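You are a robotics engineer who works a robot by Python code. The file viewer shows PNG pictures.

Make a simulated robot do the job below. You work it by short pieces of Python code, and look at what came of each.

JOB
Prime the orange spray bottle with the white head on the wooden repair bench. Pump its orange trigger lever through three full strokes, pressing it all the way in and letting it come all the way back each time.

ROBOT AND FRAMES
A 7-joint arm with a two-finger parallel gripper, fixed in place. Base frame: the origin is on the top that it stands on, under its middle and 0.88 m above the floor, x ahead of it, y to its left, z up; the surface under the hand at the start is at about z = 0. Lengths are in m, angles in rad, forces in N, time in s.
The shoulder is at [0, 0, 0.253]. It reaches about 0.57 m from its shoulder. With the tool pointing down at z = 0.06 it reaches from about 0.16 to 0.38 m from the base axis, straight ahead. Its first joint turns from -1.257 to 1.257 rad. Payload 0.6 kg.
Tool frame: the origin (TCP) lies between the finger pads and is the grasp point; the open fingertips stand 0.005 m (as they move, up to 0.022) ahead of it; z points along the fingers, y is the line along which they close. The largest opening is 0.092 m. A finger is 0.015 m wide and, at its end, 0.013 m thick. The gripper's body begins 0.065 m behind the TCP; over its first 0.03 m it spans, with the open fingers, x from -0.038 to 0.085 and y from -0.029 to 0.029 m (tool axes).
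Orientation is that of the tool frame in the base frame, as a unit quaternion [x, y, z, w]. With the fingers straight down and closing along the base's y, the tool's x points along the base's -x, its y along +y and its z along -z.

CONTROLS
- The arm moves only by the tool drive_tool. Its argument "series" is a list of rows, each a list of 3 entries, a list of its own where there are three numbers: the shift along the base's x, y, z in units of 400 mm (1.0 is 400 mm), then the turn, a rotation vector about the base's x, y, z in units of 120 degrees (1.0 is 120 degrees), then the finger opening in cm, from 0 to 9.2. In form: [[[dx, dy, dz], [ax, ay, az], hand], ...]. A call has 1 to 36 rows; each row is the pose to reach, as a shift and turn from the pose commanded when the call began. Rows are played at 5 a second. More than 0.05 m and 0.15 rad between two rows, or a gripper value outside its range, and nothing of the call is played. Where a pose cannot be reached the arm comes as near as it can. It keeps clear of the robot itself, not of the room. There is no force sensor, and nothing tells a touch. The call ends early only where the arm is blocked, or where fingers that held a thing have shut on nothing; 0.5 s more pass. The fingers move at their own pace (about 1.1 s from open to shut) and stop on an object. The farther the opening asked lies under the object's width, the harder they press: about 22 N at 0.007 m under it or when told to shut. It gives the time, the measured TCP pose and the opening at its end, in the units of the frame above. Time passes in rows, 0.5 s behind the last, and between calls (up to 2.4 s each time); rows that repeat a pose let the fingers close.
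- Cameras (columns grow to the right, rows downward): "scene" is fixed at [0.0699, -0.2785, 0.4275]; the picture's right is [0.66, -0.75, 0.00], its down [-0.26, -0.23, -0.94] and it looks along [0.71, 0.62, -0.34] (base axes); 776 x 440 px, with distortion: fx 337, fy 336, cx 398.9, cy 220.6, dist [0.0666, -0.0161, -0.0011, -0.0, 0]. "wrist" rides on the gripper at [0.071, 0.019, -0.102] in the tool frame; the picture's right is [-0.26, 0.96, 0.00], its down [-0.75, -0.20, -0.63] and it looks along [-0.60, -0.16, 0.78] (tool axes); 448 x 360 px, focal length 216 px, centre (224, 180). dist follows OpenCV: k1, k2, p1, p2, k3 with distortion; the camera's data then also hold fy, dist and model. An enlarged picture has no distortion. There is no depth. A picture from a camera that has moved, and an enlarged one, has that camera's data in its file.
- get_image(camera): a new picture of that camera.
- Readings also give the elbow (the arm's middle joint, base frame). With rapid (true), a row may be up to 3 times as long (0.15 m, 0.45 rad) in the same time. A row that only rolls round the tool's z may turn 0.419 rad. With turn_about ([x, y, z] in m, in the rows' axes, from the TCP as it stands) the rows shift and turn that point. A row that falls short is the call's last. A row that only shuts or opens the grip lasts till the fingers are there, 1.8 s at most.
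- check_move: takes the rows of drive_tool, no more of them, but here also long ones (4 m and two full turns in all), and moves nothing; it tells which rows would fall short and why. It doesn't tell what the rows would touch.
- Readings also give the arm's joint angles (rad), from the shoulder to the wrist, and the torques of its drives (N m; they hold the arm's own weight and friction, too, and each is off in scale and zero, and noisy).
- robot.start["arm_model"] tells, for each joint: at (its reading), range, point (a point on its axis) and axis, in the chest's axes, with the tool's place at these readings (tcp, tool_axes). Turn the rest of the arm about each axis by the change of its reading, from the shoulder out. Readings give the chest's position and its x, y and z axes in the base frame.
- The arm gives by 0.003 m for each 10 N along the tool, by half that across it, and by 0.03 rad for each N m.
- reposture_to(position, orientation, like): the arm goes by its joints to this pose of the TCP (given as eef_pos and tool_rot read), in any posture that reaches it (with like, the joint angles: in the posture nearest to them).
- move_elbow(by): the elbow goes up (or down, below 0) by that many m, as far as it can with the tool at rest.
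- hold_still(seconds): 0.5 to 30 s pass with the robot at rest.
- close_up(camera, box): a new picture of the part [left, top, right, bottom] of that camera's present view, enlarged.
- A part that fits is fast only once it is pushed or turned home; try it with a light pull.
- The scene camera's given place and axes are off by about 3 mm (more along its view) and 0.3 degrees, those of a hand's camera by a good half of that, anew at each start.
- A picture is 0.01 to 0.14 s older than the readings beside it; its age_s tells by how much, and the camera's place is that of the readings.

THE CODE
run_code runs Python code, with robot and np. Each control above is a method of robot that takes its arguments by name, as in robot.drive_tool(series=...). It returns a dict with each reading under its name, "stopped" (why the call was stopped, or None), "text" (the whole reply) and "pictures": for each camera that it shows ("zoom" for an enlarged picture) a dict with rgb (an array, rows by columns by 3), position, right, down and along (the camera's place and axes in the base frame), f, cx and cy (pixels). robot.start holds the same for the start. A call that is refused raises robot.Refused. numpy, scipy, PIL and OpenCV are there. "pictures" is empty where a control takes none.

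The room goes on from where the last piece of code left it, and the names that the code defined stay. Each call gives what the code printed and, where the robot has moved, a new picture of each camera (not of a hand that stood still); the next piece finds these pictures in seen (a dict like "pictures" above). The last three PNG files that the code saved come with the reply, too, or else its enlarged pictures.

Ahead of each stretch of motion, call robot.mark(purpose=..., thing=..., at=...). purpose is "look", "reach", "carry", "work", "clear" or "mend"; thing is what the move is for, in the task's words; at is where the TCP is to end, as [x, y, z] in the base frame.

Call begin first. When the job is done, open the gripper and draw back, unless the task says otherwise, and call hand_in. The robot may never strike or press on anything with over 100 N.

Request:
begin()

```text
The code runs in /workdir/runs/start0.
time_s: 0.0
eef_pos: [0.2286, 0.0007, 0.2421]
tool_rot: [0.001, 1.0, -0.001, -0.001]
grip_width: 0.092
joint angles: [0.016, 0.073, 0.019, 1.695, 0.007, 1.374, -0.003]
joint torques: [0.1, -2.77, -0.05, -2.49, 0.02, 0.01, -0.01]
elbow: [0.0349, -0.0007, 0.4405]
chest position: [0.0007, 0.001, 0.252]
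chest axes: [[1.0, -0.0002, 0.0], [0.0002, 1.0, 0.0], [0.0, 0.0, 1.0]]
at 0 s; pictures: scene, wrist
```

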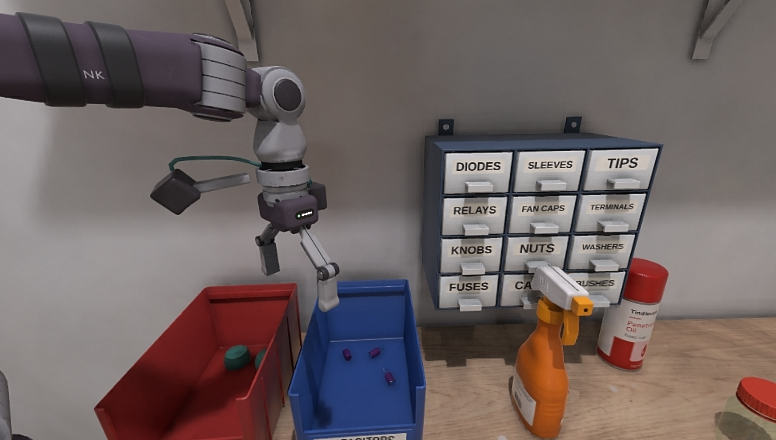

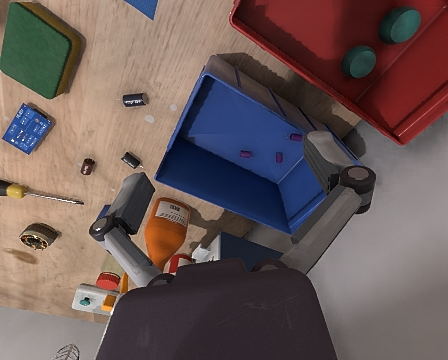

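```python
print(robot.start.keys())
print(robot.start['arm_model'])
for c,p in robot.start['pictures'].items():
    print(c,{k:v for k,v in p.items() if k!='rgb'})
r=robot.close_up(camera='scene',box=[480,240,640,440])
print(r['text'])
z1=r['pictures']['zoom']
print({k:v for k,v in z1.items() if k!='rgb'}, z1['rgb'].shape)
r=robot.close_up(camera='scene',box=[515,255,610,355])
z2=r['pictures']['zoom']
print({k:v for k,v in z2.items() if k!='rgb'}, z2['rgb'].shape)
r=robot.close_up(camera='wrist',box=[70,180,230,330])
z3=r['pictures']['zoom']
print({k:v for k,v in z3.items() if k!='rgb'}, z3['rgb'].shape)
```

```text
dict_keys(['stopped', 'text', 'time_s', 'eef_pos', 'tool_rot', 'grip_width', 'joint angles', 'joint torques', 'elbow', 'chest position', 'chest axes', 'pictures', 'arm_model'])
{'at': [0.01501, 0.0733, 0.01937, 1.69384, 0.0075, 1.37427, -0.00279], 'range': [[-1.20428, 1.20428], [-1.46608, 2.05949], [-2.56563, 2.56563], [0.03491, 2.56563], [-1.46608, 1.46608], [-2.00713, 2.00713], [-3.00197, 3.00197]], 'point': [[0.0, 0.0, -0.103], [0.0, 0.0, 0.0], [0.0042, -0.0001, 0.0569], [0.0365, -0.0001, 0.1879], [0.181, 0.0005, 0.1821], [0.2272, 0.0004, 0.1729], [0.2272, 0.0004, 0.1149]], 'axis': [[0.0, 0.0, -1.0], [0.0151, 0.9999, 0.0], [0.0733, -0.0011, 0.9973], [-0.0043, 1.0, 0.0014], [-0.1952, 0.0006, -0.9808], [0.0031, 1.0, 0.0], [0.0001, 0.0, -1.0]], 'slides': [False, False, False, False, False, False, False], 'tcp': [0.2272, 0.0004, -0.0111], 'tool_axes': [[-1.0, 0.0002, -0.0001], [0.0002, 1.0, 0.0], [0.0001, 0.0, -1.0]]}
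scene {'position': array([ 0.0699, -0.2785,  0.4275]), 'right': array([ 0.6597, -0.7515,  0.    ]), 'down': array([-0.2584, -0.2268, -0.939 ]), 'along': array([ 0.7057,  0.6195, -0.3439]), 'f': 337.0, 'cx': 398.9, 'cy': 220.6, 'fy': 336.0, 'dist': array([ 0.0666, -0.0161, -0.0011, -0.    ,  0.    ]), 'model': 'radial', 'age_s': 0.039}
wrist {'position': array([0.1576, 0.0193, 0.3446]), 'right': array([2.613e-01, 9.652e-01, 8.000e-04]), 'down': array([ 0.7538, -0.2045,  0.6245]), 'along': array([ 0.603 , -0.1626, -0.781 ]), 'f': 215.6, 'cx': 224.0, 'cy': 180.0, 'age_s': 0.043}
2.26 times; it has an f, cx and cy of its own
{'position': array([ 0.0699, -0.2785,  0.4275]), 'right': array([ 0.6597, -0.7515,  0.    ]), 'down': array([-0.2584, -0.2268, -0.939 ]), 'along': array([ 0.7057,  0.6195, -0.3439]), 'f': 762.5, 'cx': 33.2, 'cy': -43.4, 'age_s': 0.039} (443, 776, 3)
{'position': array([ 0.0699, -0.2785,  0.4275]), 'right': array([ 0.6597, -0.7515,  0.    ]), 'down': array([-0.2584, -0.2268, -0.939 ]), 'along': array([ 0.7057,  0.6195, -0.3439]), 'f': 1507.3, 'cx': -329.2, 'cy': -151.5, 'age_s': 0.039} (443, 776, 3)
{'position': array([0.1576, 0.0193, 0.3446]), 'right': array([2.613e-01, 9.652e-01, 8.000e-04]), 'down': array([ 0.7538, -0.2045,  0.6245]), 'along': array([ 0.603 , -0.1626, -0.781 ]), 'f': 517.4, 'cx': 401.6, 'cy': 0.0, 'age_s': 0.043} (360, 448, 3)
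at 0 s; pictures: 002_zoom.png, 003_zoom.png, 004_zoom.png
```

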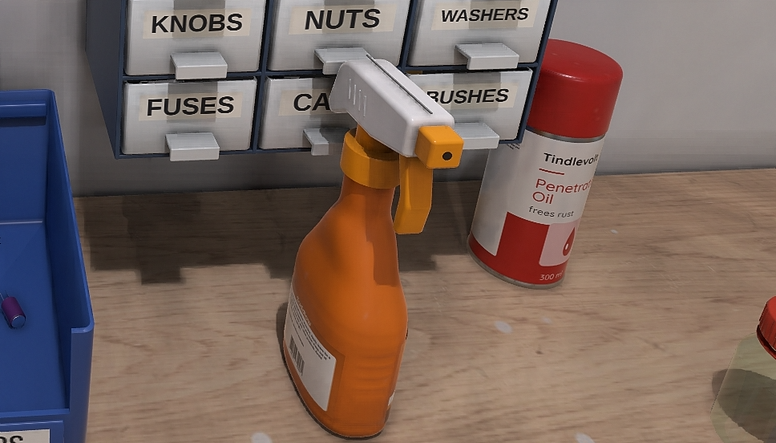

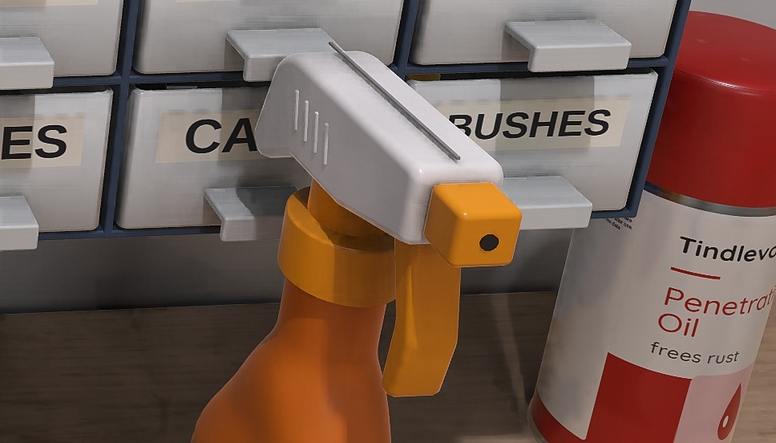

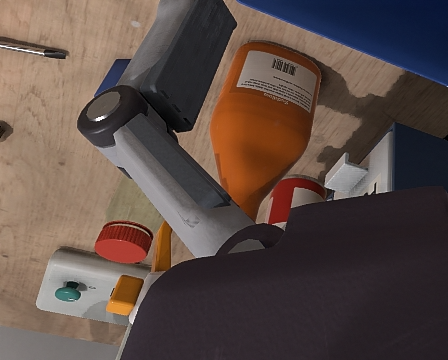

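```python
from PIL import Image
import cv2
from scipy.spatial.transform import Rotation as Rot
def ray(p,u,v):
    if 'dist' in p and p.get('dist') is not None:
        K=np.array([[p['f'],0,p['cx']],[0,p['fy'],p['cy']],[0,0,1]])
        x,y=cv2.undistortPoints(np.array([[[u,v]]],float),K,np.array(p['dist']))[0,0]
    else:
        x=(u-p['cx'])/p['f'];y=(v-p['cy'])/p['f']
    d=p['right']*x+p['down']*y+p['along']
    return np.array(p['position']),d/np.linalg.norm(d)
def atz(p,u,v,z):
    o,d=ray(p,u,v);return o+d*(z-o[2])/d[2]
def tri(*obs):
    A=np.zeros((3,3));b=np.zeros(3);R=[ray(*o) for o in obs]
    for o,d in R:
        M=np.eye(3)-np.outer(d,d);A+=M;b+=M@o
    X=np.linalg.solve(A,b)
    return X,[round(float(np.linalg.norm(np.cross(X-o,d))),4) for o,d in R]
def proj(p,X):
    d=np.array(X)-p['position'];x=d@p['right']/(d@p['along']);y=d@p['down']/(d@p['along'])
    if 'dist' in p:
        k1,k2,p1,p2,k3=p['dist'];r2=x*x+y*y;s=1+k1*r2+k2*r2*r2
        x,y=x*s+2*p1*x*y+p2*(r2+2*x*x),y*s+p1*(r2+2*y*y)+2*p2*x*y
        return np.array([p['cx']+p['f']*x,p['cy']+p['fy']*y])
    return np.array([p['cx']+p['f']*x,p['cy']+p['f']*y])
def save(p,name,s=2):
    im=Image.fromarray(p['rgb']);im.resize((int(im.width*s),int(im.height*s)),Image.LANCZOS).save(name)
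np.set_printoptions(precision=4,suppress=True)
z4=robot.close_up(camera='wrist',box=[85,260,160,320])['pictures']['zoom']
z5=robot.close_up(camera='wrist',box=[125,185,225,280])['pictures']['zoom']
z6=robot.close_up(camera='scene',box=[500,370,590,440])['pictures']['zoom']
save(z4,'a.png');save(z5,'b.png');save(z6,'c.png',1.5)
```

```text
at 0 s; pictures: a.png, b.png, c.png
```

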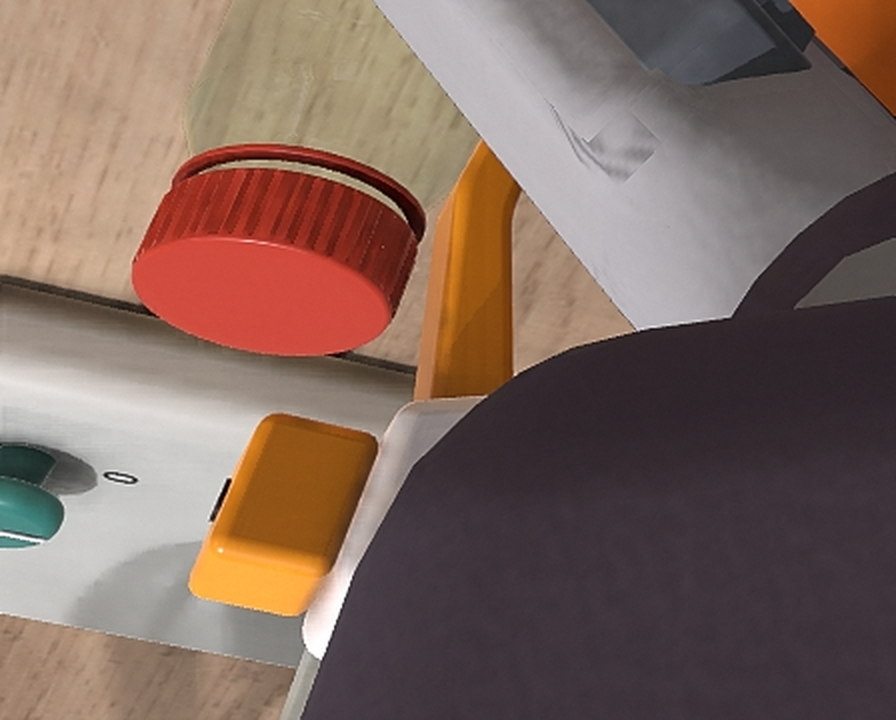

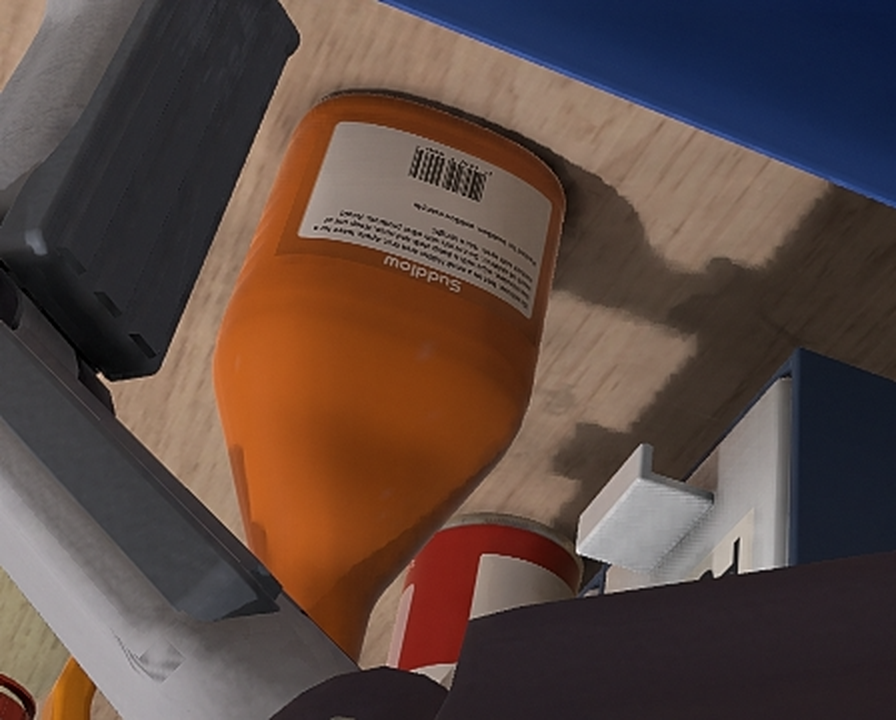

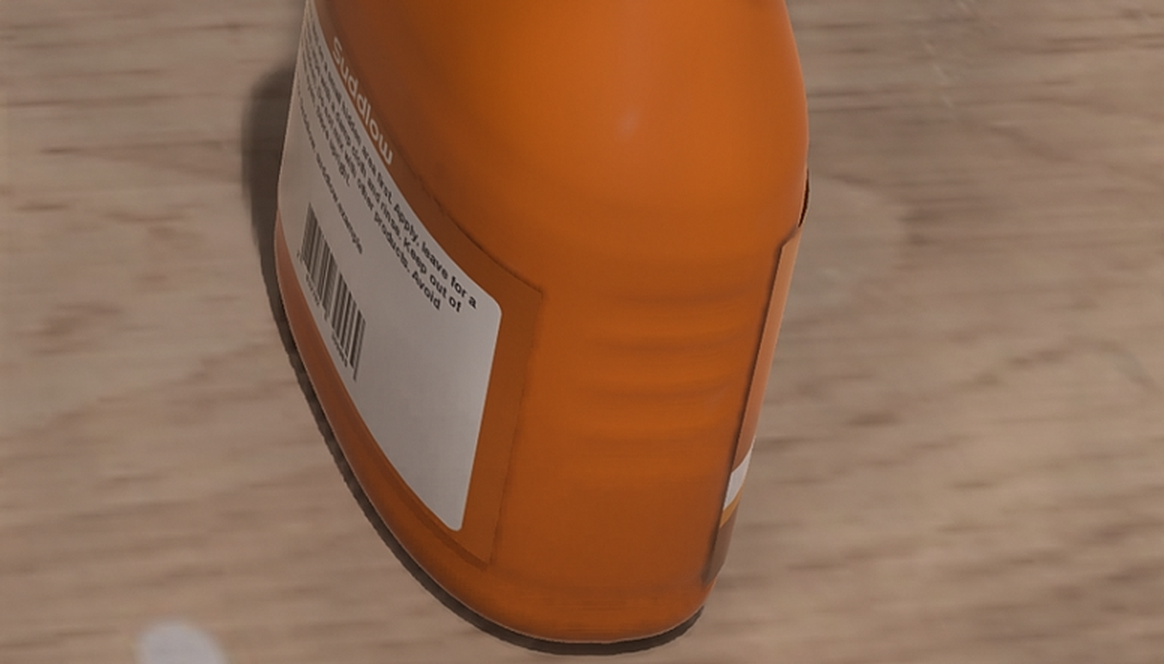

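```python
pts={'hole':((z2,489,242),(z4,221/2,500/2)),
'nz top near':((z2,462,215),(z4,216/2,549/2)),
'nz bot near':((z2,457,266),(z4,268/2,416/2)),
'nz top far':((z2,520,212),(z4,191/2,590/2)),
'nz back top near':((z2,434,187),(z4,328/2,573/2)),
'trig top near front':((z2,411,245),(z4,432/2,397/2)),
'trig knee near front':((z2,410,347),(z4,452/2,203/2)),
'lab bot':((z6,459/1.5,531/1.5),(z5,337/2,123/2)),
'lab top':((z6,500/1.5,307/1.5),(z5,299/2,236/2)),
'bar bl':((z6,356/1.5,380/1.5),(z5,417/2,146/2)),
'bar tr':((z6,310/1.5,204/1.5),(z5,482/2,203/2)),
}
for k,o in pts.items(): print(k,*tri(*o))
print(atz(z6,600/1.5,642/1.5,0),atz(z5,450/2,115/2,0))
z7=robot.close_up(camera='scene',box=[525,280,600,352])['pictures']['zoom']
save(z7,'a.png',2)
z8=robot.close_up(camera='scene',box=[520,255,600,325])['pictures']['zoom']
save(z8,'b.png',2)
```

```text
hole [ 0.4218 -0.2247  0.2178] [0.0014, 0.0014]
nz top near [ 0.4175 -0.2188  0.225 ] [0.0012, 0.0012]
nz bot near [ 0.4185 -0.2198  0.2105] [0.0015, 0.0015]
nz top far [ 0.4272 -0.2288  0.225 ] [0.0015, 0.0015]
nz back top near [ 0.4263 -0.2102  0.225 ] [0.001, 0.001]
trig top near front [ 0.4294 -0.2071  0.205 ] [0.0014, 0.0014]
trig knee near front [ 0.4256 -0.2122  0.1808] [0.0, 0.0]
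lab bot [ 0.4286 -0.1909  0.0224] [0.0018, 0.0018]
lab top [ 0.4284 -0.1912  0.0634] [0.0016, 0.0016]
bar bl [ 0.4396 -0.1714  0.0257] [0.0018, 0.0018]
bar tr [ 0.455  -0.1567  0.0363] [0.0015, 0.0015]
[ 0.447  -0.2074  0.    ] [ 0.4505 -0.1714  0.    ]
at 0 s; pictures: a.png, b.png
```

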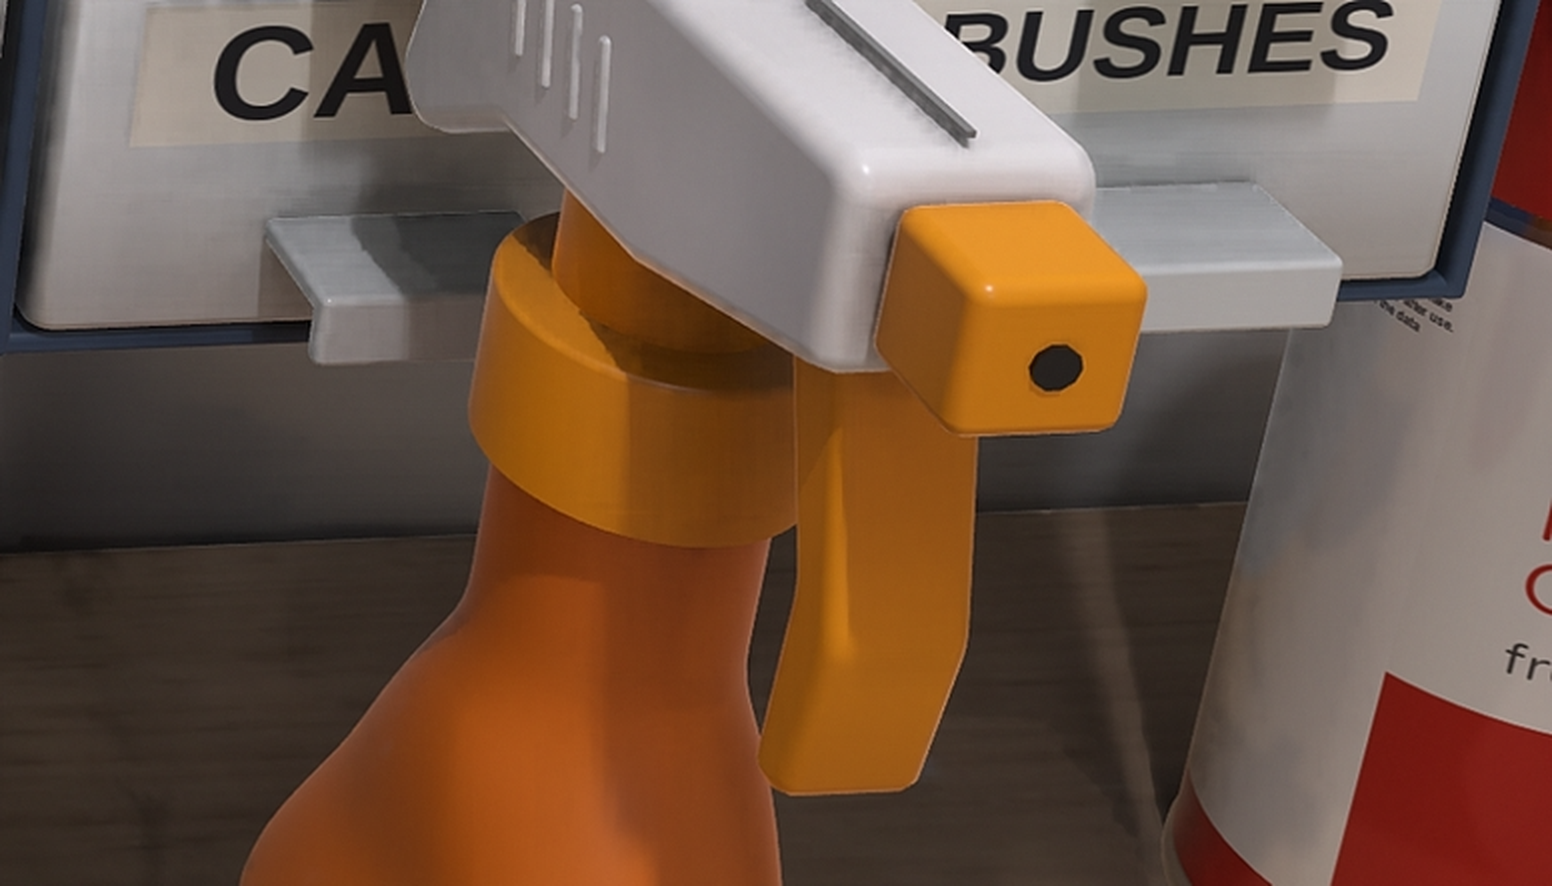

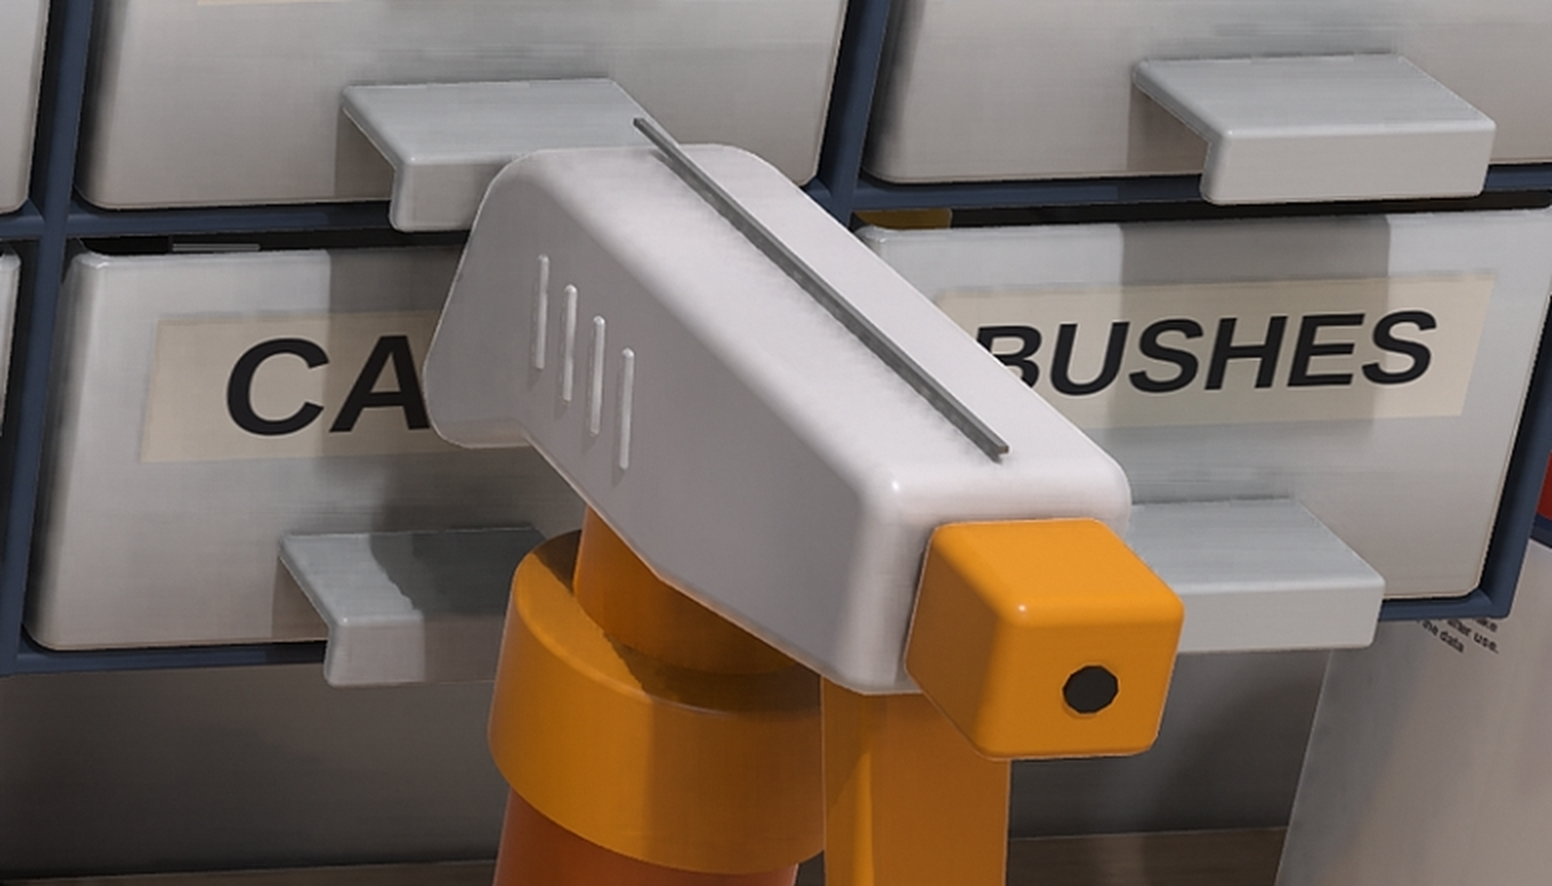

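```python
for z in (0.230,0.232,0.234):
    a=atz(z8,640/2,122/2,z);b=atz(z8,1003/2,448/2,z);d=b-a;print(a,b,np.linalg.norm(d),np.degrees(np.arctan2(d[1],d[0])))
a=atz(z8,990/2,757/2,.21);b=atz(z8,1140/2,753/2,.21);d=b-a;print(np.degrees(np.arctan2(d[1],d[0])))
ang=np.radians(-133.5)
F=np.array([np.cos(ang),np.sin(ang),0]);N=np.array([-F[1],F[0],0]);print(F,N)
H=np.array([0.4218,-0.2247,0.2178])
o,d=ray(z8,1090/2,689/2);Hs=o+d*((H-o)@d);print(Hs)
def inpl(p,u,v,off=0,H=Hs):
    o,d=ray(p,u,v);t=((H-o)@N+off)/(d@N);X=o+t*d;return X,round((X-H)@F,4)
print('rib',inpl(z8,640/2,122/2),inpl(z8,1003/2,448/2))
print('trig tip mid',inpl(z7,850/2,792/2))
print('trig knee mid',inpl(z7,905/2,650/2))
print('trig top mid',inpl(z7,905/2,440/2))
print('tip near',inpl(z7,785/2,794/2,-.0065),'far',inpl(z7,918/2,788/2,.0065))
# collar silhouette
for nm,l,r_ in [('neck',(480,530),(765,565)),('stem',(555,250),(555,250))]:
    o,d1=ray(z7,l[0]/2,l[1]/2);o,d2=ray(z7,r_[0]/2,r_[1]/2);d=(d1+d2);d/=np.linalg.norm(d)
    t=((Hs-o)@N)/(d@N);X=o+t*d;print(nm,X,(X-Hs)@F,t*np.linalg.norm(d1-d2))
```

```text
[ 0.478  -0.1676  0.23  ] [ 0.4371 -0.2121  0.23  ] 0.06046047000786233 -132.6278200296012
[ 0.4739 -0.1688  0.232 ] [ 0.4333 -0.2128  0.232 ] 0.05984821208373209 -132.6278200296012
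[ 0.4697 -0.1699  0.234 ] [ 0.4296 -0.2135  0.234 ] 0.05923595415960182 -132.6278200296012
-46.24755110631184
[-0.6884 -0.7254  0.    ] [ 0.7254 -0.6884  0.    ]
[ 0.4225 -0.2246  0.219 ]
rib (array([ 0.476 , -0.1682,  0.231 ]), np.float64(-0.0778)) (array([ 0.4337, -0.2127,  0.2318]), np.float64(-0.0164))
trig tip mid (array([ 0.4323, -0.2143,  0.163 ]), np.float64(-0.0142))
trig knee mid (array([ 0.43  , -0.2167,  0.1815]), np.float64(-0.0109))
trig top mid (array([ 0.4339, -0.2125,  0.1999]), np.float64(-0.0166))
tip near (array([ 0.4274, -0.21  ,  0.1635]), np.float64(-0.014)) far (array([ 0.4369, -0.2188,  0.1631]), np.float64(-0.0141))
neck [ 0.4606 -0.1844  0.1592] -0.055326747157505664 0.026578892440303818
stem [ 0.4746 -0.1697  0.1812] -0.07565648401281551 0.0
at 0 s; pictures: none, as the robot has not moved
```

```python
z9=robot.close_up(camera='scene',box=[270,240,520,440])['pictures']['zoom']
z10=robot.close_up(camera='wrist',box=[140,130,320,280])['pictures']['zoom']
z11=robot.close_up(camera='scene',box=[130,130,370,320])['pictures']['zoom']
save(z9,'a.png',2);save(z10,'b.png',2);save(z11,'c.png',2)
```

```text
at 0 s; pictures: a.png, b.png, c.png
```

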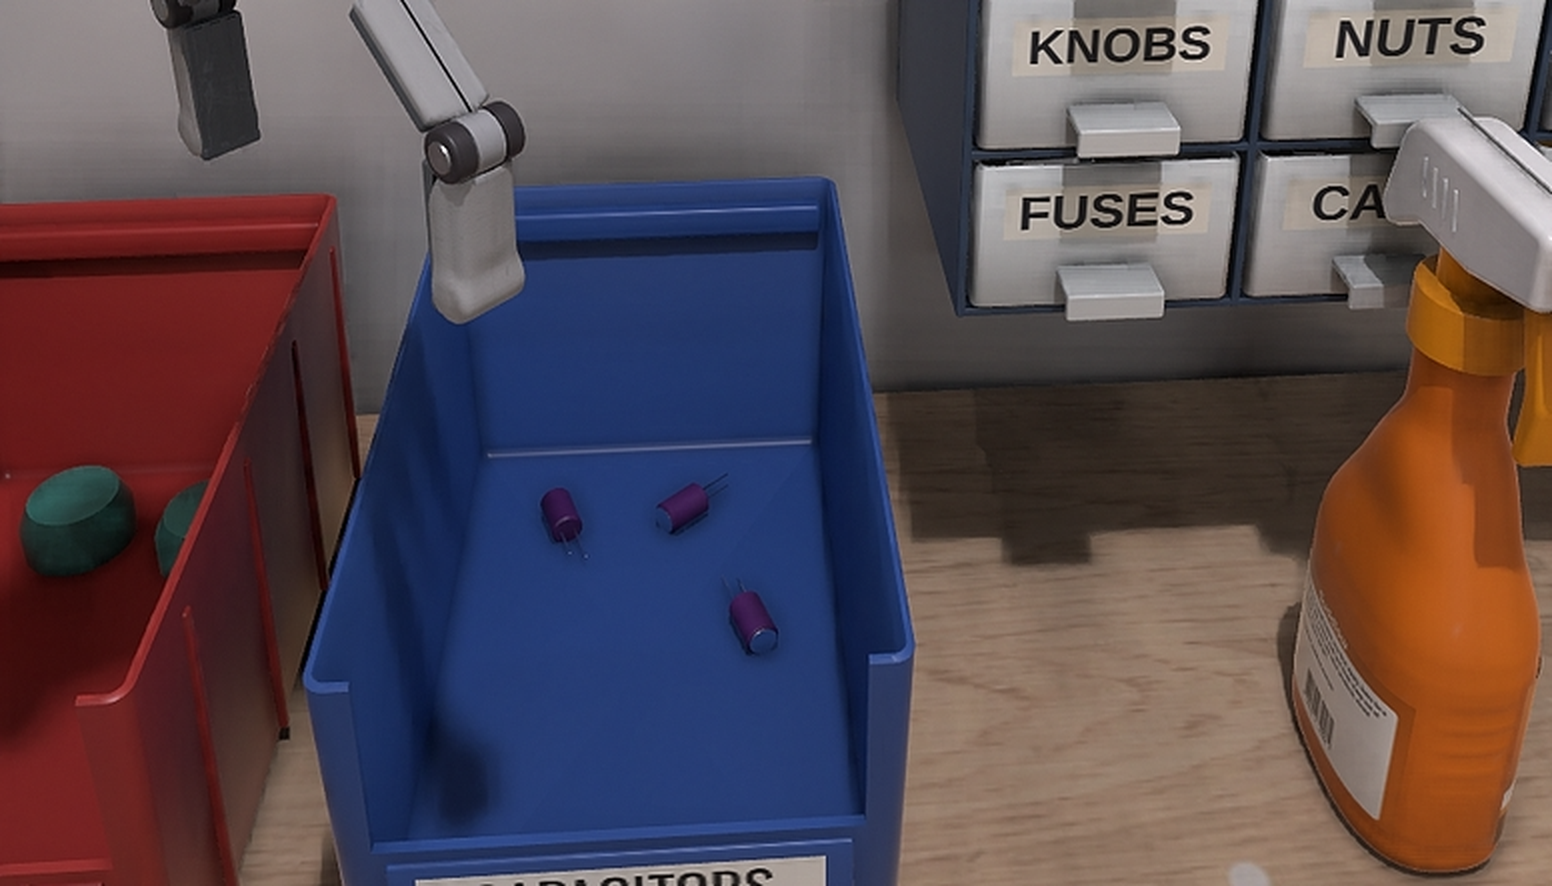

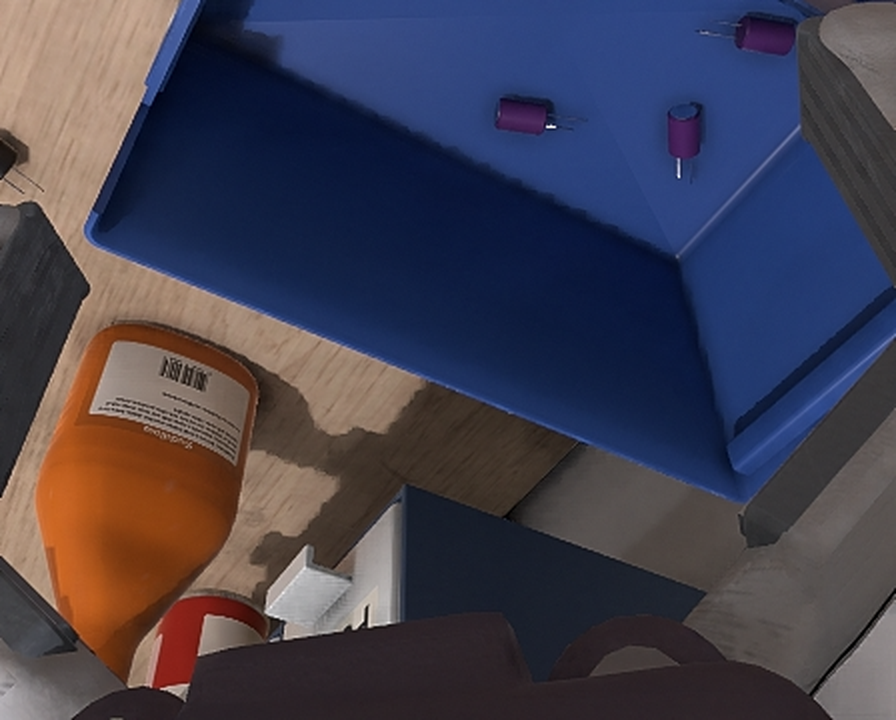

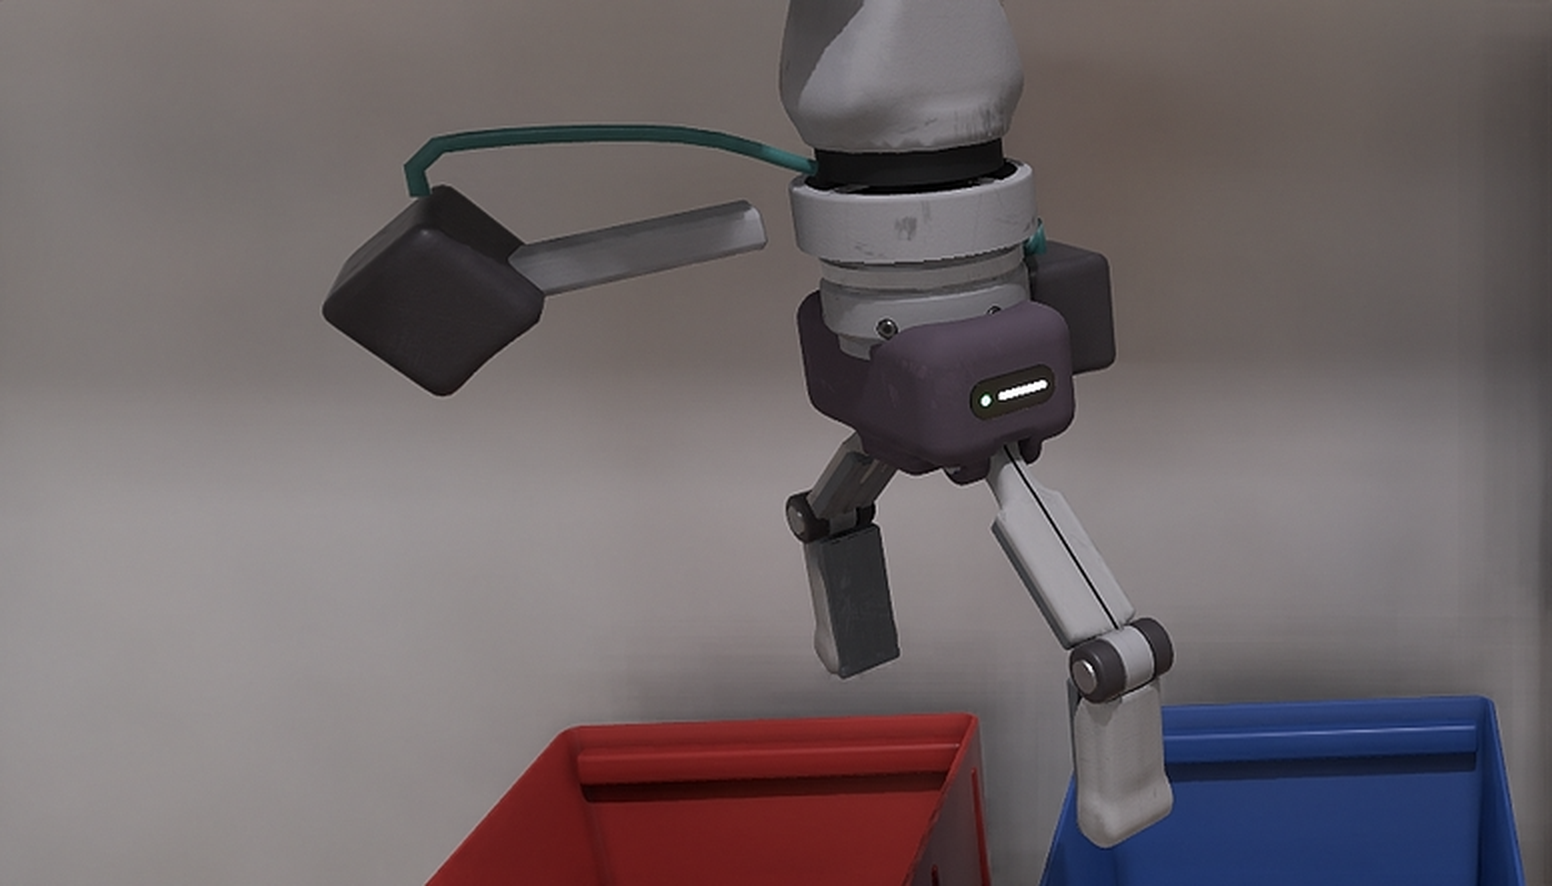

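```python
pts={'bin FR':((z9,910/2,655/2),(z10,87/2,237/2)),
'bin BR':((z9,832/2,178/2),(z10,745/2,502/2)),
'cab FL bottom':((z9,958/2,314/2),(z10,405/2,485/2)),
'handle':((z9,1066/2,319/2),(z10,308/2,547/2)),
'cap':((z9,752/2,622/2),(z10,521/2,116/2)),
}
def loc(X): return np.array([(X-Hs)@F,(X-Hs)@N,X[2]])
for k,o in pts.items():
    X,e=tri(*o);print(k,X,e,loc(X))
# hand geometry
P0=np.array(robot.start['eef_pos']);R0=Rot.from_quat(robot.start['tool_rot'])
def aty(p,u,v,y):
    o,d=ray(p,u,v);return o+d*(y-o[1])/d[1]
for nm,(u,v,y) in {'camL':(323,312,.019),'camB':(445,395,.019),'camT':(440,185,.019),'cable':(407,165,.019),'padTL':(818,542,.0467),'padTR':(877,524,.0467),'padBL':(840,677,.0467),'padBR':(898,656,.0467)}.items():
    print(nm,R0.inv().apply(aty(z11,u/2,v/2,y)-P0))
from scipy.optimize import least_squares
bot=[(472,420),(490,460),(540,502),(600,532),(690,547),(760,540),(793,527)]
top=[(495,260),(500,243),(525,222),(555,212),(510,305),(560,350),(630,380),(700,391),(780,385)]
def res(x):
    s,r,zb,zt=x;C=Hs+F*s;out=[]
    for L,z in((bot,zb),(top,zt)):
        for u,v in L: out.append(np.linalg.norm((atz(z7,u/2,v/2,z)-C)[:2])-r)
    return out
f=least_squares(res,[-.055,.016,.17,.185]);print(f.x,f.fun, Hs+F*f.x[0])
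print('head tail',inpl(z8,440/2,440/2,-.011),inpl(z8,525/2,440/2,-.011),inpl(z8,660/2,577/2,-.011),inpl(z8,860/2,692/2,-.011))
# neck waist
o,d1=ray(z7,467/2,600/2);o,d2=ray(z7,748/2,675/2);d=(d1+d2);d/=np.linalg.norm(d);t=((Hs-o)@N)/(d@N);print(loc(o+t*d),t*np.linalg.norm(d1-d2))
```

```text
bin FR [ 0.3019 -0.1112  0.1293] [0.0018, 0.0018] [ 0.0008 -0.1655  0.1293]
bin BR [0.4667 0.0508 0.1275] [0.0021, 0.0021] [-0.2302 -0.1575  0.1275]
cab FL bottom [ 0.405  -0.0517  0.1455] [0.0018, 0.0018] [-0.1134 -0.1317  0.1455]
handle [ 0.4134 -0.0851  0.1553] [0.0012, 0.0012] [-0.0949 -0.1026  0.1553]
cap [0.3667 0.0025 0.0156] [0.0018, 0.0018] [-0.1263 -0.1968  0.0156]
camL [ 0.0953  0.0179 -0.1147]
camB [ 0.0811  0.0179 -0.0969]
camT [ 0.0749  0.0179 -0.1322]
cable [ 0.079   0.0179 -0.1362]
padTL [ 0.0075  0.0459 -0.036 ]
padTR [-0.0072  0.0459 -0.0356]
padBL [ 0.007   0.046  -0.0009]
padBR [-0.008   0.046  -0.0004]
[-0.0556  0.0159  0.1709  0.1887] [-0.0004 -0.0003 -0.0001  0.0004 -0.0001 -0.0001  0.0002 -0.0002 -0.
  0.0002  0.0003 -0.0001  0.0004  0.0005 -0.0001 -0.0006] [ 0.4608 -0.1842  0.219 ]
head tail (array([ 0.4736, -0.1548,  0.1906]), np.float64(-0.0858)) (array([ 0.4628, -0.1661,  0.2002]), np.float64(-0.0702)) (array([ 0.4449, -0.185 ,  0.2015]), np.float64(-0.0441)) (array([ 0.4233, -0.2077,  0.2105]), np.float64(-0.0128))
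[-0.0551  0.      0.1483] 0.02677181133406292
at 0 s; pictures: none, as the robot has not moved
```

```python
zz=0.1563
h1=atz(z9,1066/2,319/2,zz);print('h1 L',loc(h1),'R',loc(atz(z9,1162/2,316/2,zz)))
print('h2 L',loc(atz(z8,330/2,686/2,zz)))
h3=atz(z8,1375/2,646/2,zz);print('h3 R',loc(h3))
W=(h3-h1);W/=np.linalg.norm(W);Wn=np.array([W[1],-W[0],0]);print(W,Wn)
def onh(p,u,v):
    o,d=ray(p,u,v);return o+d*((h1-o)@Wn)/(d@Wn)
print('h2 top',loc(onh(z8,338/2,622/2)),'nuts',loc(onh(z8,395/2,230/2)),loc(onh(z8,405/2,160/2)),'wash',loc(onh(z8,1205/2,203/2)),loc(onh(z8,1495/2,125/2)))
w0=robot.start['pictures']['wrist']
z12=robot.close_up(camera='wrist',box=[270,115,400,240])['pictures']['zoom']
z13=robot.close_up(camera='wrist',box=[70,160,180,270])['pictures']['zoom']
save(z12,'a.png',2);save(z13,'b.png',2)
```

```text
h1 L [-0.0954 -0.1021  0.1563] R [-0.0943 -0.073   0.1563]
h2 L [-0.0926 -0.0152  0.1563]
h3 R [-0.0894  0.1014  0.1563]
[ 0.7048 -0.7094  0.    ] [-0.7094 -0.7048  0.    ]
h2 top [-0.0929 -0.0153  0.1642] nuts [-0.0929 -0.0154  0.2114] [-0.0929 -0.0154  0.2195] wash [-0.0903  0.071   0.2117] [-0.0894  0.1005  0.2198]
at 0 s; pictures: a.png, b.png
```

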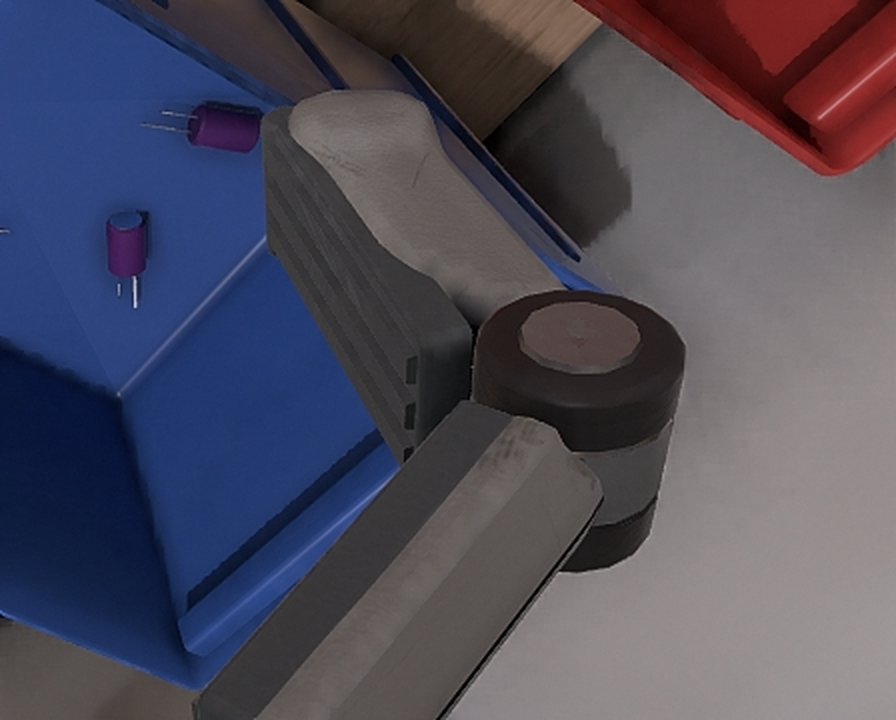

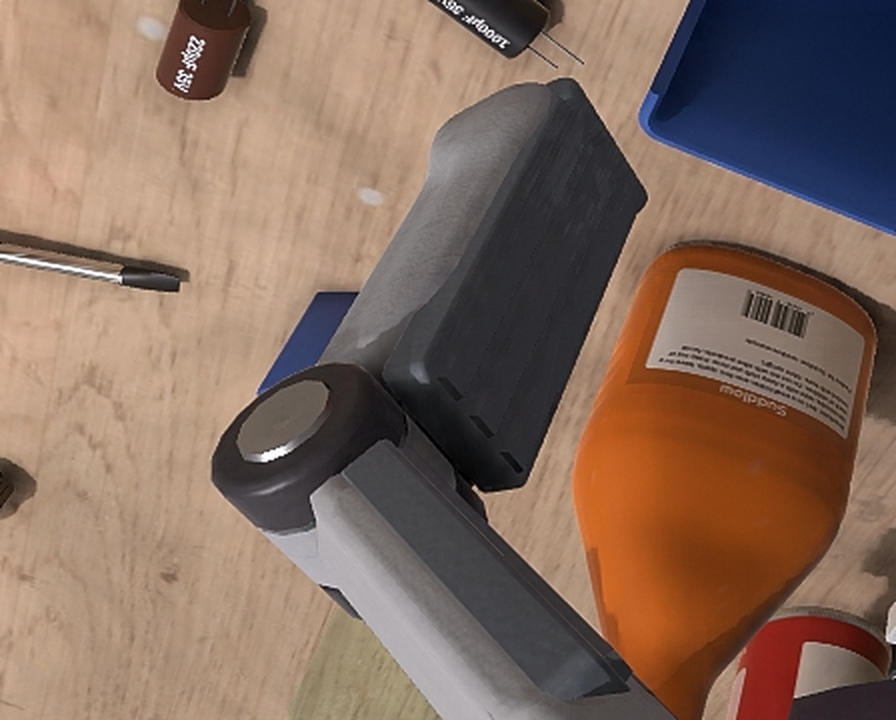

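```python
def toolx(p,u,v,x,P=P0,R=R0):
    o,d=ray(p,u,v);o=R.inv().apply(o-P);d=R.inv().apply(d);return o+d*(x-o[0])/d[0]
for nm,(u,v,x) in {'tip in':(263,115,.0075),'tip out':(420,98,.006),'pad root':(420,345,.0075),'kn c':(578,333,.009),'kn out':(686,350,.008)}.items(): print(nm,toolx(z12,u/2,v/2,x))
for nm,(u,v,x) in {'tip in':(580,84,.0075),'tip out':(440,130,.006),'pad root':(425,380,.0075),'kn c':(285,418,.009),'kn out':(212,465,.008)}.items(): print(nm,toolx(z13,u/2,v/2,x))
UP=np.array([0,0,1.])
def ori(pitch):
    a=np.radians(pitch);z=N*np.cos(a)-UP*np.sin(a);y=-F;x=np.cross(y,z);return Rot.from_matrix(np.c_[x,y,z])
def W_(s,n,z): X=Hs+F*s+N*n;X[2]=z;return X
am=robot.start['arm_model'];CH=np.array(robot.start['chest position'])
def fk(q):
    T=np.eye(4);pts=[]
    for i in range(7):
        p=np.array(am['point'][i]);a=np.array(am['axis'][i]);pts.append(T[:3,:3]@p+T[:3,3]+CH)
        M=np.eye(4);M[:3,:3]=Rot.from_rotvec(a*(q[i]-am['at'][i])).as_matrix();M[:3,3]=p-M[:3,:3]@p;T=T@M
    return T[:3,:3]@np.array(am['tcp'])+T[:3,3]+CH,Rot.from_matrix(T[:3,:3]@np.array(am['tool_axes']).T),pts
def ik(P,R,q0):
    def r(q):
        p,rr,_=fk(q);return np.r_[(p-P)*10,(rr*R.inv()).as_rotvec(),0.01*(q-q0)]
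    lo,hi=np.array(am['range']).T
    f=least_squares(r,q0,bounds=(lo,hi));return f.x,np.linalg.norm(f.fun[:6])
for pit in (15,20,25,30):
    R=ori(pit);G=W_(-.04,-.004,.172)
    for back in (0.05,0):
        P=G-R.apply([0,0,back])
        q,e=ik(P,R,np.array(am['at']));print(pit,back,q,round(e,4),'cam',[loc(P+R.apply(c)) for c in ([.097,.019,-.115],[.083,.019,-.096])])
    print(robot.check_move(series=[[list((G-R.apply([0,0,.06])-P0)/.4),list((R*R0.inv()).as_rotvec()/np.radians(120)),8],[list((G-P0)/.4),list((R*R0.inv()).as_rotvec()/np.radians(120)),8]])['text'])
```

```text
tip in [0.0075 0.046  0.0045]
tip out [0.006  0.06   0.0036]
pad root [ 0.0075  0.0468 -0.0316]
kn c [ 0.009   0.0557 -0.0352]
kn out [ 0.008   0.0613 -0.0378]
tip in [ 0.0075 -0.0483  0.003 ]
tip out [ 0.006  -0.0638  0.0031]
pad root [ 0.0075 -0.0497 -0.0328]
kn c [ 0.009  -0.0591 -0.0355]
kn out [ 0.008  -0.0646 -0.0378]
15 0.05 [-0.1261  0.8752 -0.2177  1.646   0.7012 -0.366   0.7243] 0.0004 cam [array([-0.059 , -0.1885,  0.121 ]), array([-0.059 , -0.1665,  0.1296])]
15 0 [ 0.0167  1.0709 -0.2194  1.2788  0.5643 -0.2823  0.5764] 0.0004 cam [array([-0.059 , -0.1402,  0.1081]), array([-0.059 , -0.1182,  0.1167])]
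every row is in reach
20 0.05 [-0.088   0.8047 -0.2018  1.6213  0.6093 -0.2541  0.6149] 0.0004 cam [array([-0.059 , -0.1922,  0.1373]), array([-0.059 , -0.1696,  0.1439])]
20 0 [ 0.041   1.026  -0.2094  1.2584  0.4944 -0.1702  0.51  ] 0.0003 cam [array([-0.059 , -0.1452,  0.1202]), array([-0.059 , -0.1226,  0.1268])]
every row is in reach
25 0.05 [-0.0512  0.756  -0.1922  1.5706  0.5305 -0.1209  0.5244] 0.0003 cam [array([-0.059 , -0.1945,  0.1538]), array([-0.059 , -0.1714,  0.1585])]
25 0 [ 0.0667  0.9971 -0.2017  1.2139  0.4337 -0.0423  0.4535] 0.0003 cam [array([-0.059 , -0.1492,  0.1327]), array([-0.059 , -0.1261,  0.1373])]
every row is in reach
30 0.05 [-0.0155  0.7295 -0.1875  1.4944  0.4635  0.0288  0.4513] 0.0003 cam [array([-0.059 , -0.1954,  0.1705]), array([-0.059 , -0.1719,  0.1731])]
30 0 [ 0.0937  0.9853 -0.1958  1.1442  0.3811  0.0998  0.4064] 0.0002 cam [array([-0.059 , -0.1521,  0.1455]), array([-0.059 , -0.1286,  0.1481])]
every row is in reach
at 0 s; pictures: scene, wrist
```

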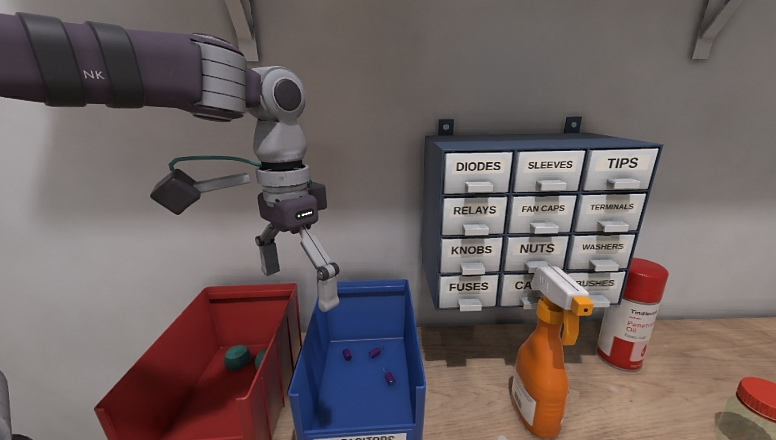

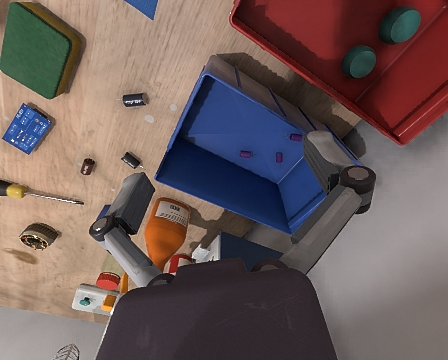

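```python
Pc=np.array([0.2278,0.0005,0.242]);Rc=Rot.from_matrix(np.array(am['tool_axes']).T)
def rows_of(poses):
    return [[[float(a) for a in (P-Pc)/.4],[float(a) for a in (R*Rc.inv()).as_rotvec()/np.radians(120)],float(w*100)] for P,R,w in poses]
def drive(poses):
    global Pc,Rc,wc,last
    last=robot.drive_tool(series=rows_of(poses));Pc,Rc,wc=poses[-1]
    print(last['text']);print('cmd',loc(Pc),'meas',loc(np.array(last['eef_pos'])),'stopped',last['stopped'])
    return last
RG=ori(28);TZ=RG.apply([0,0,1])
C0=W_(-.031,0,.167)
PRE=C0-TZ*.055
rv=(RG*Rc.inv()).as_rotvec();n=16;poses=[]
for i in range(1,n+1):
    t=i/n;u=3*t*t-2*t**3
    P=Pc+(PRE-Pc)*u+F*.012*np.sin(np.pi*u);R=Rot.from_rotvec(rv*u)*Rc
    poses.append((P,R,max(.072,.092-.004*i)))
for P,R,w in poses: print(loc(P),'cam',loc(P+R.apply([.097,.019,-.115])),'kn',loc(P+R.apply([0,w/2+.016,-.03])),'box',loc(P+R.apply([-.04,.02,-.09])))
ck=robot.check_move(series=rows_of(poses))['text'];print(ck)
assert 'every row' in ck
robot.mark(purpose='reach',thing='trigger lever of the orange spray bottle',at=[float(a) for a in PRE])
drive(poses)
```

```text
[-0.0289 -0.2934  0.2414] cam [ 0.024  -0.3785  0.3552] kn [-0.0726 -0.3347  0.2712] box [-0.0704 -0.2788  0.3318]
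[-0.0277 -0.2855  0.2399] cam [ 0.0247 -0.3755  0.3501] kn [-0.0705 -0.3255  0.2689] box [-0.0678 -0.2731  0.3312]
[-0.026  -0.2733  0.2375] cam [ 0.0254 -0.3705  0.3419] kn [-0.068  -0.312   0.2654] box [-0.0638 -0.2642  0.3301]
[-0.0239 -0.2575  0.2343] cam [ 0.0258 -0.3634  0.3307] kn [-0.0652 -0.2949  0.2609] box [-0.0589 -0.2529  0.3284]
[-0.0217 -0.2387  0.2306] cam [ 0.0251 -0.3543  0.3169] kn [-0.0625 -0.2749  0.2557] box [-0.0537 -0.2398  0.3258]
[-0.0198 -0.2178  0.2264] cam [ 0.0228 -0.3429  0.3008] kn [-0.0618 -0.2537  0.2499] box [-0.0487 -0.2254  0.3224]
[-0.0185 -0.1954  0.222 ] cam [ 0.0186 -0.3293  0.2828] kn [-0.0619 -0.2308  0.2437] box [-0.0446 -0.2103  0.3179]
[-0.0181 -0.1724  0.2174] cam [ 0.0123 -0.3135  0.2637] kn [-0.063  -0.2069  0.2375] box [-0.0418 -0.1948  0.3125]
[-0.0188 -0.1493  0.2128] cam [ 0.0039 -0.2958  0.2443] kn [-0.0651 -0.1827  0.2314] box [-0.0405 -0.1793  0.3062]
[-0.0204 -0.1269  0.2084] cam [-0.0059 -0.2769  0.2254] kn [-0.068  -0.1591  0.2256] box [-0.0408 -0.1642  0.2995]
[-0.0226 -0.106   0.2042] cam [-0.0165 -0.2575  0.2078] kn [-0.0715 -0.1369  0.2204] box [-0.0422 -0.1499  0.2925]
[-0.0251 -0.0872  0.2005] cam [-0.0268 -0.2387  0.1922] kn [-0.075  -0.1168  0.2158] box [-0.0444 -0.1369  0.2857]
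[-0.0274 -0.0714  0.1974] cam [-0.0361 -0.2217  0.1793] kn [-0.0782 -0.0998  0.2121] box [-0.0468 -0.1258  0.2796]
[-0.0293 -0.0592  0.1949] cam [-0.0435 -0.208   0.1695] kn [-0.0808 -0.0866  0.2093] box [-0.049  -0.117   0.2748]
[-0.0306 -0.0513  0.1934] cam [-0.0483 -0.1989  0.1633] kn [-0.0824 -0.0781  0.2075] box [-0.0505 -0.1113  0.2715]
[-0.031  -0.0486  0.1928] cam [-0.05   -0.1956  0.1612] kn [-0.083  -0.0751  0.2069] box [-0.051  -0.1092  0.2704]
every row is in reach
time_s: 3.9
eef_pos: [0.407, -0.1686, 0.1936]
tool_rot: [0.316, 0.797, -0.191, 0.479]
grip_width: 0.0723
joint angles: [0.033, 0.717, -0.12, 1.58, 0.508, -0.091, 0.454]
joint torques: [-0.31, -4.96, -0.7, -2.4, 0.49, -0.58, 0.03]
elbow: [0.1424, -0.0077, 0.3761]
joints allow a turn about the tool's z of: [2.793, -4.887]
chest position: [0.0007, 0.001, 0.252]
chest axes: [[1.0, 0.0, 0.0], [0.0, 1.0, 0.0], [0.0, 0.0, 1.0]]
cmd [-0.031  -0.0486  0.1928] meas [-0.03   -0.0498  0.1936] stopped None
at 4 s; pictures: scene, wrist
```

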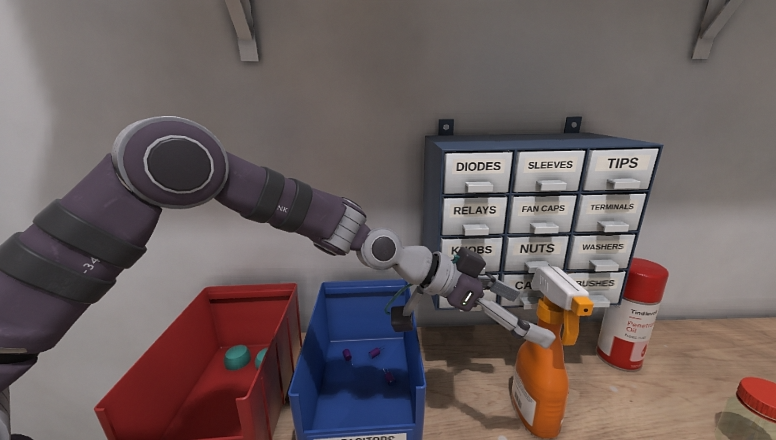

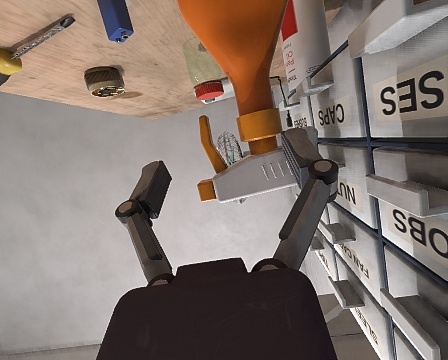

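```python
def rect(p,name,n=0,s0=0.02,s1=-0.115,z0=0.245,z1=0.135,k=8000):
    S,Z=np.meshgrid(np.arange(s0,s1,-1/k),np.arange(z0,z1,-1/k))
    X=Hs+S[...,None]*F+n*N;X[...,2]=Z
    d=X-p['position'];dz=d@p['along']
    U=(p['cx']+p['f']*(d@p['right'])/dz).astype(np.float32);V=(p['cy']+p['f']*(d@p['down'])/dz).astype(np.float32)
    im=cv2.remap(p['rgb'],U,V,cv2.INTER_CUBIC);raw=im.copy();g=im.copy()
    for s in np.arange(.02,-.12,-.01):
        x=int(round((s0-s)*k));cv2.line(g,(x,0),(x,im.shape[0]),(0,255,255),1);cv2.putText(im,'%d'%round(s*1000),(x+2,14),0,.5,(255,255,0),1);cv2.putText(g,'%d'%round(s*1000),(x+2,14),0,.5,(255,255,0),1)
    for z in np.arange(.14,.25,.01):
        y=int(round((z0-z)*k));cv2.line(g,(0,y),(im.shape[1],y),(0,255,255),1);cv2.putText(im,'%d'%round(z*1000),(2,y-2),0,.5,(255,255,0),1);cv2.putText(g,'%d'%round(z*1000),(2,y-2),0,.5,(255,255,0),1)
    if name: Image.fromarray(cv2.addWeighted(im,.7,g,.3,0)).save(name)
    return raw
zw=robot.close_up(camera='wrist',box=[180,85,340,215])['pictures']['zoom']
save(zw,'a.png',2.5);rect(zw,'b.png')
zs=robot.close_up(camera='scene',box=[370,230,610,370])['pictures']['zoom'];save(zs,'c.png',2)
print(loc(zw['position']))
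```

```text
[-0.05   -0.1711  0.1779]
at 4 s; pictures: a.png, b.png, c.png
```

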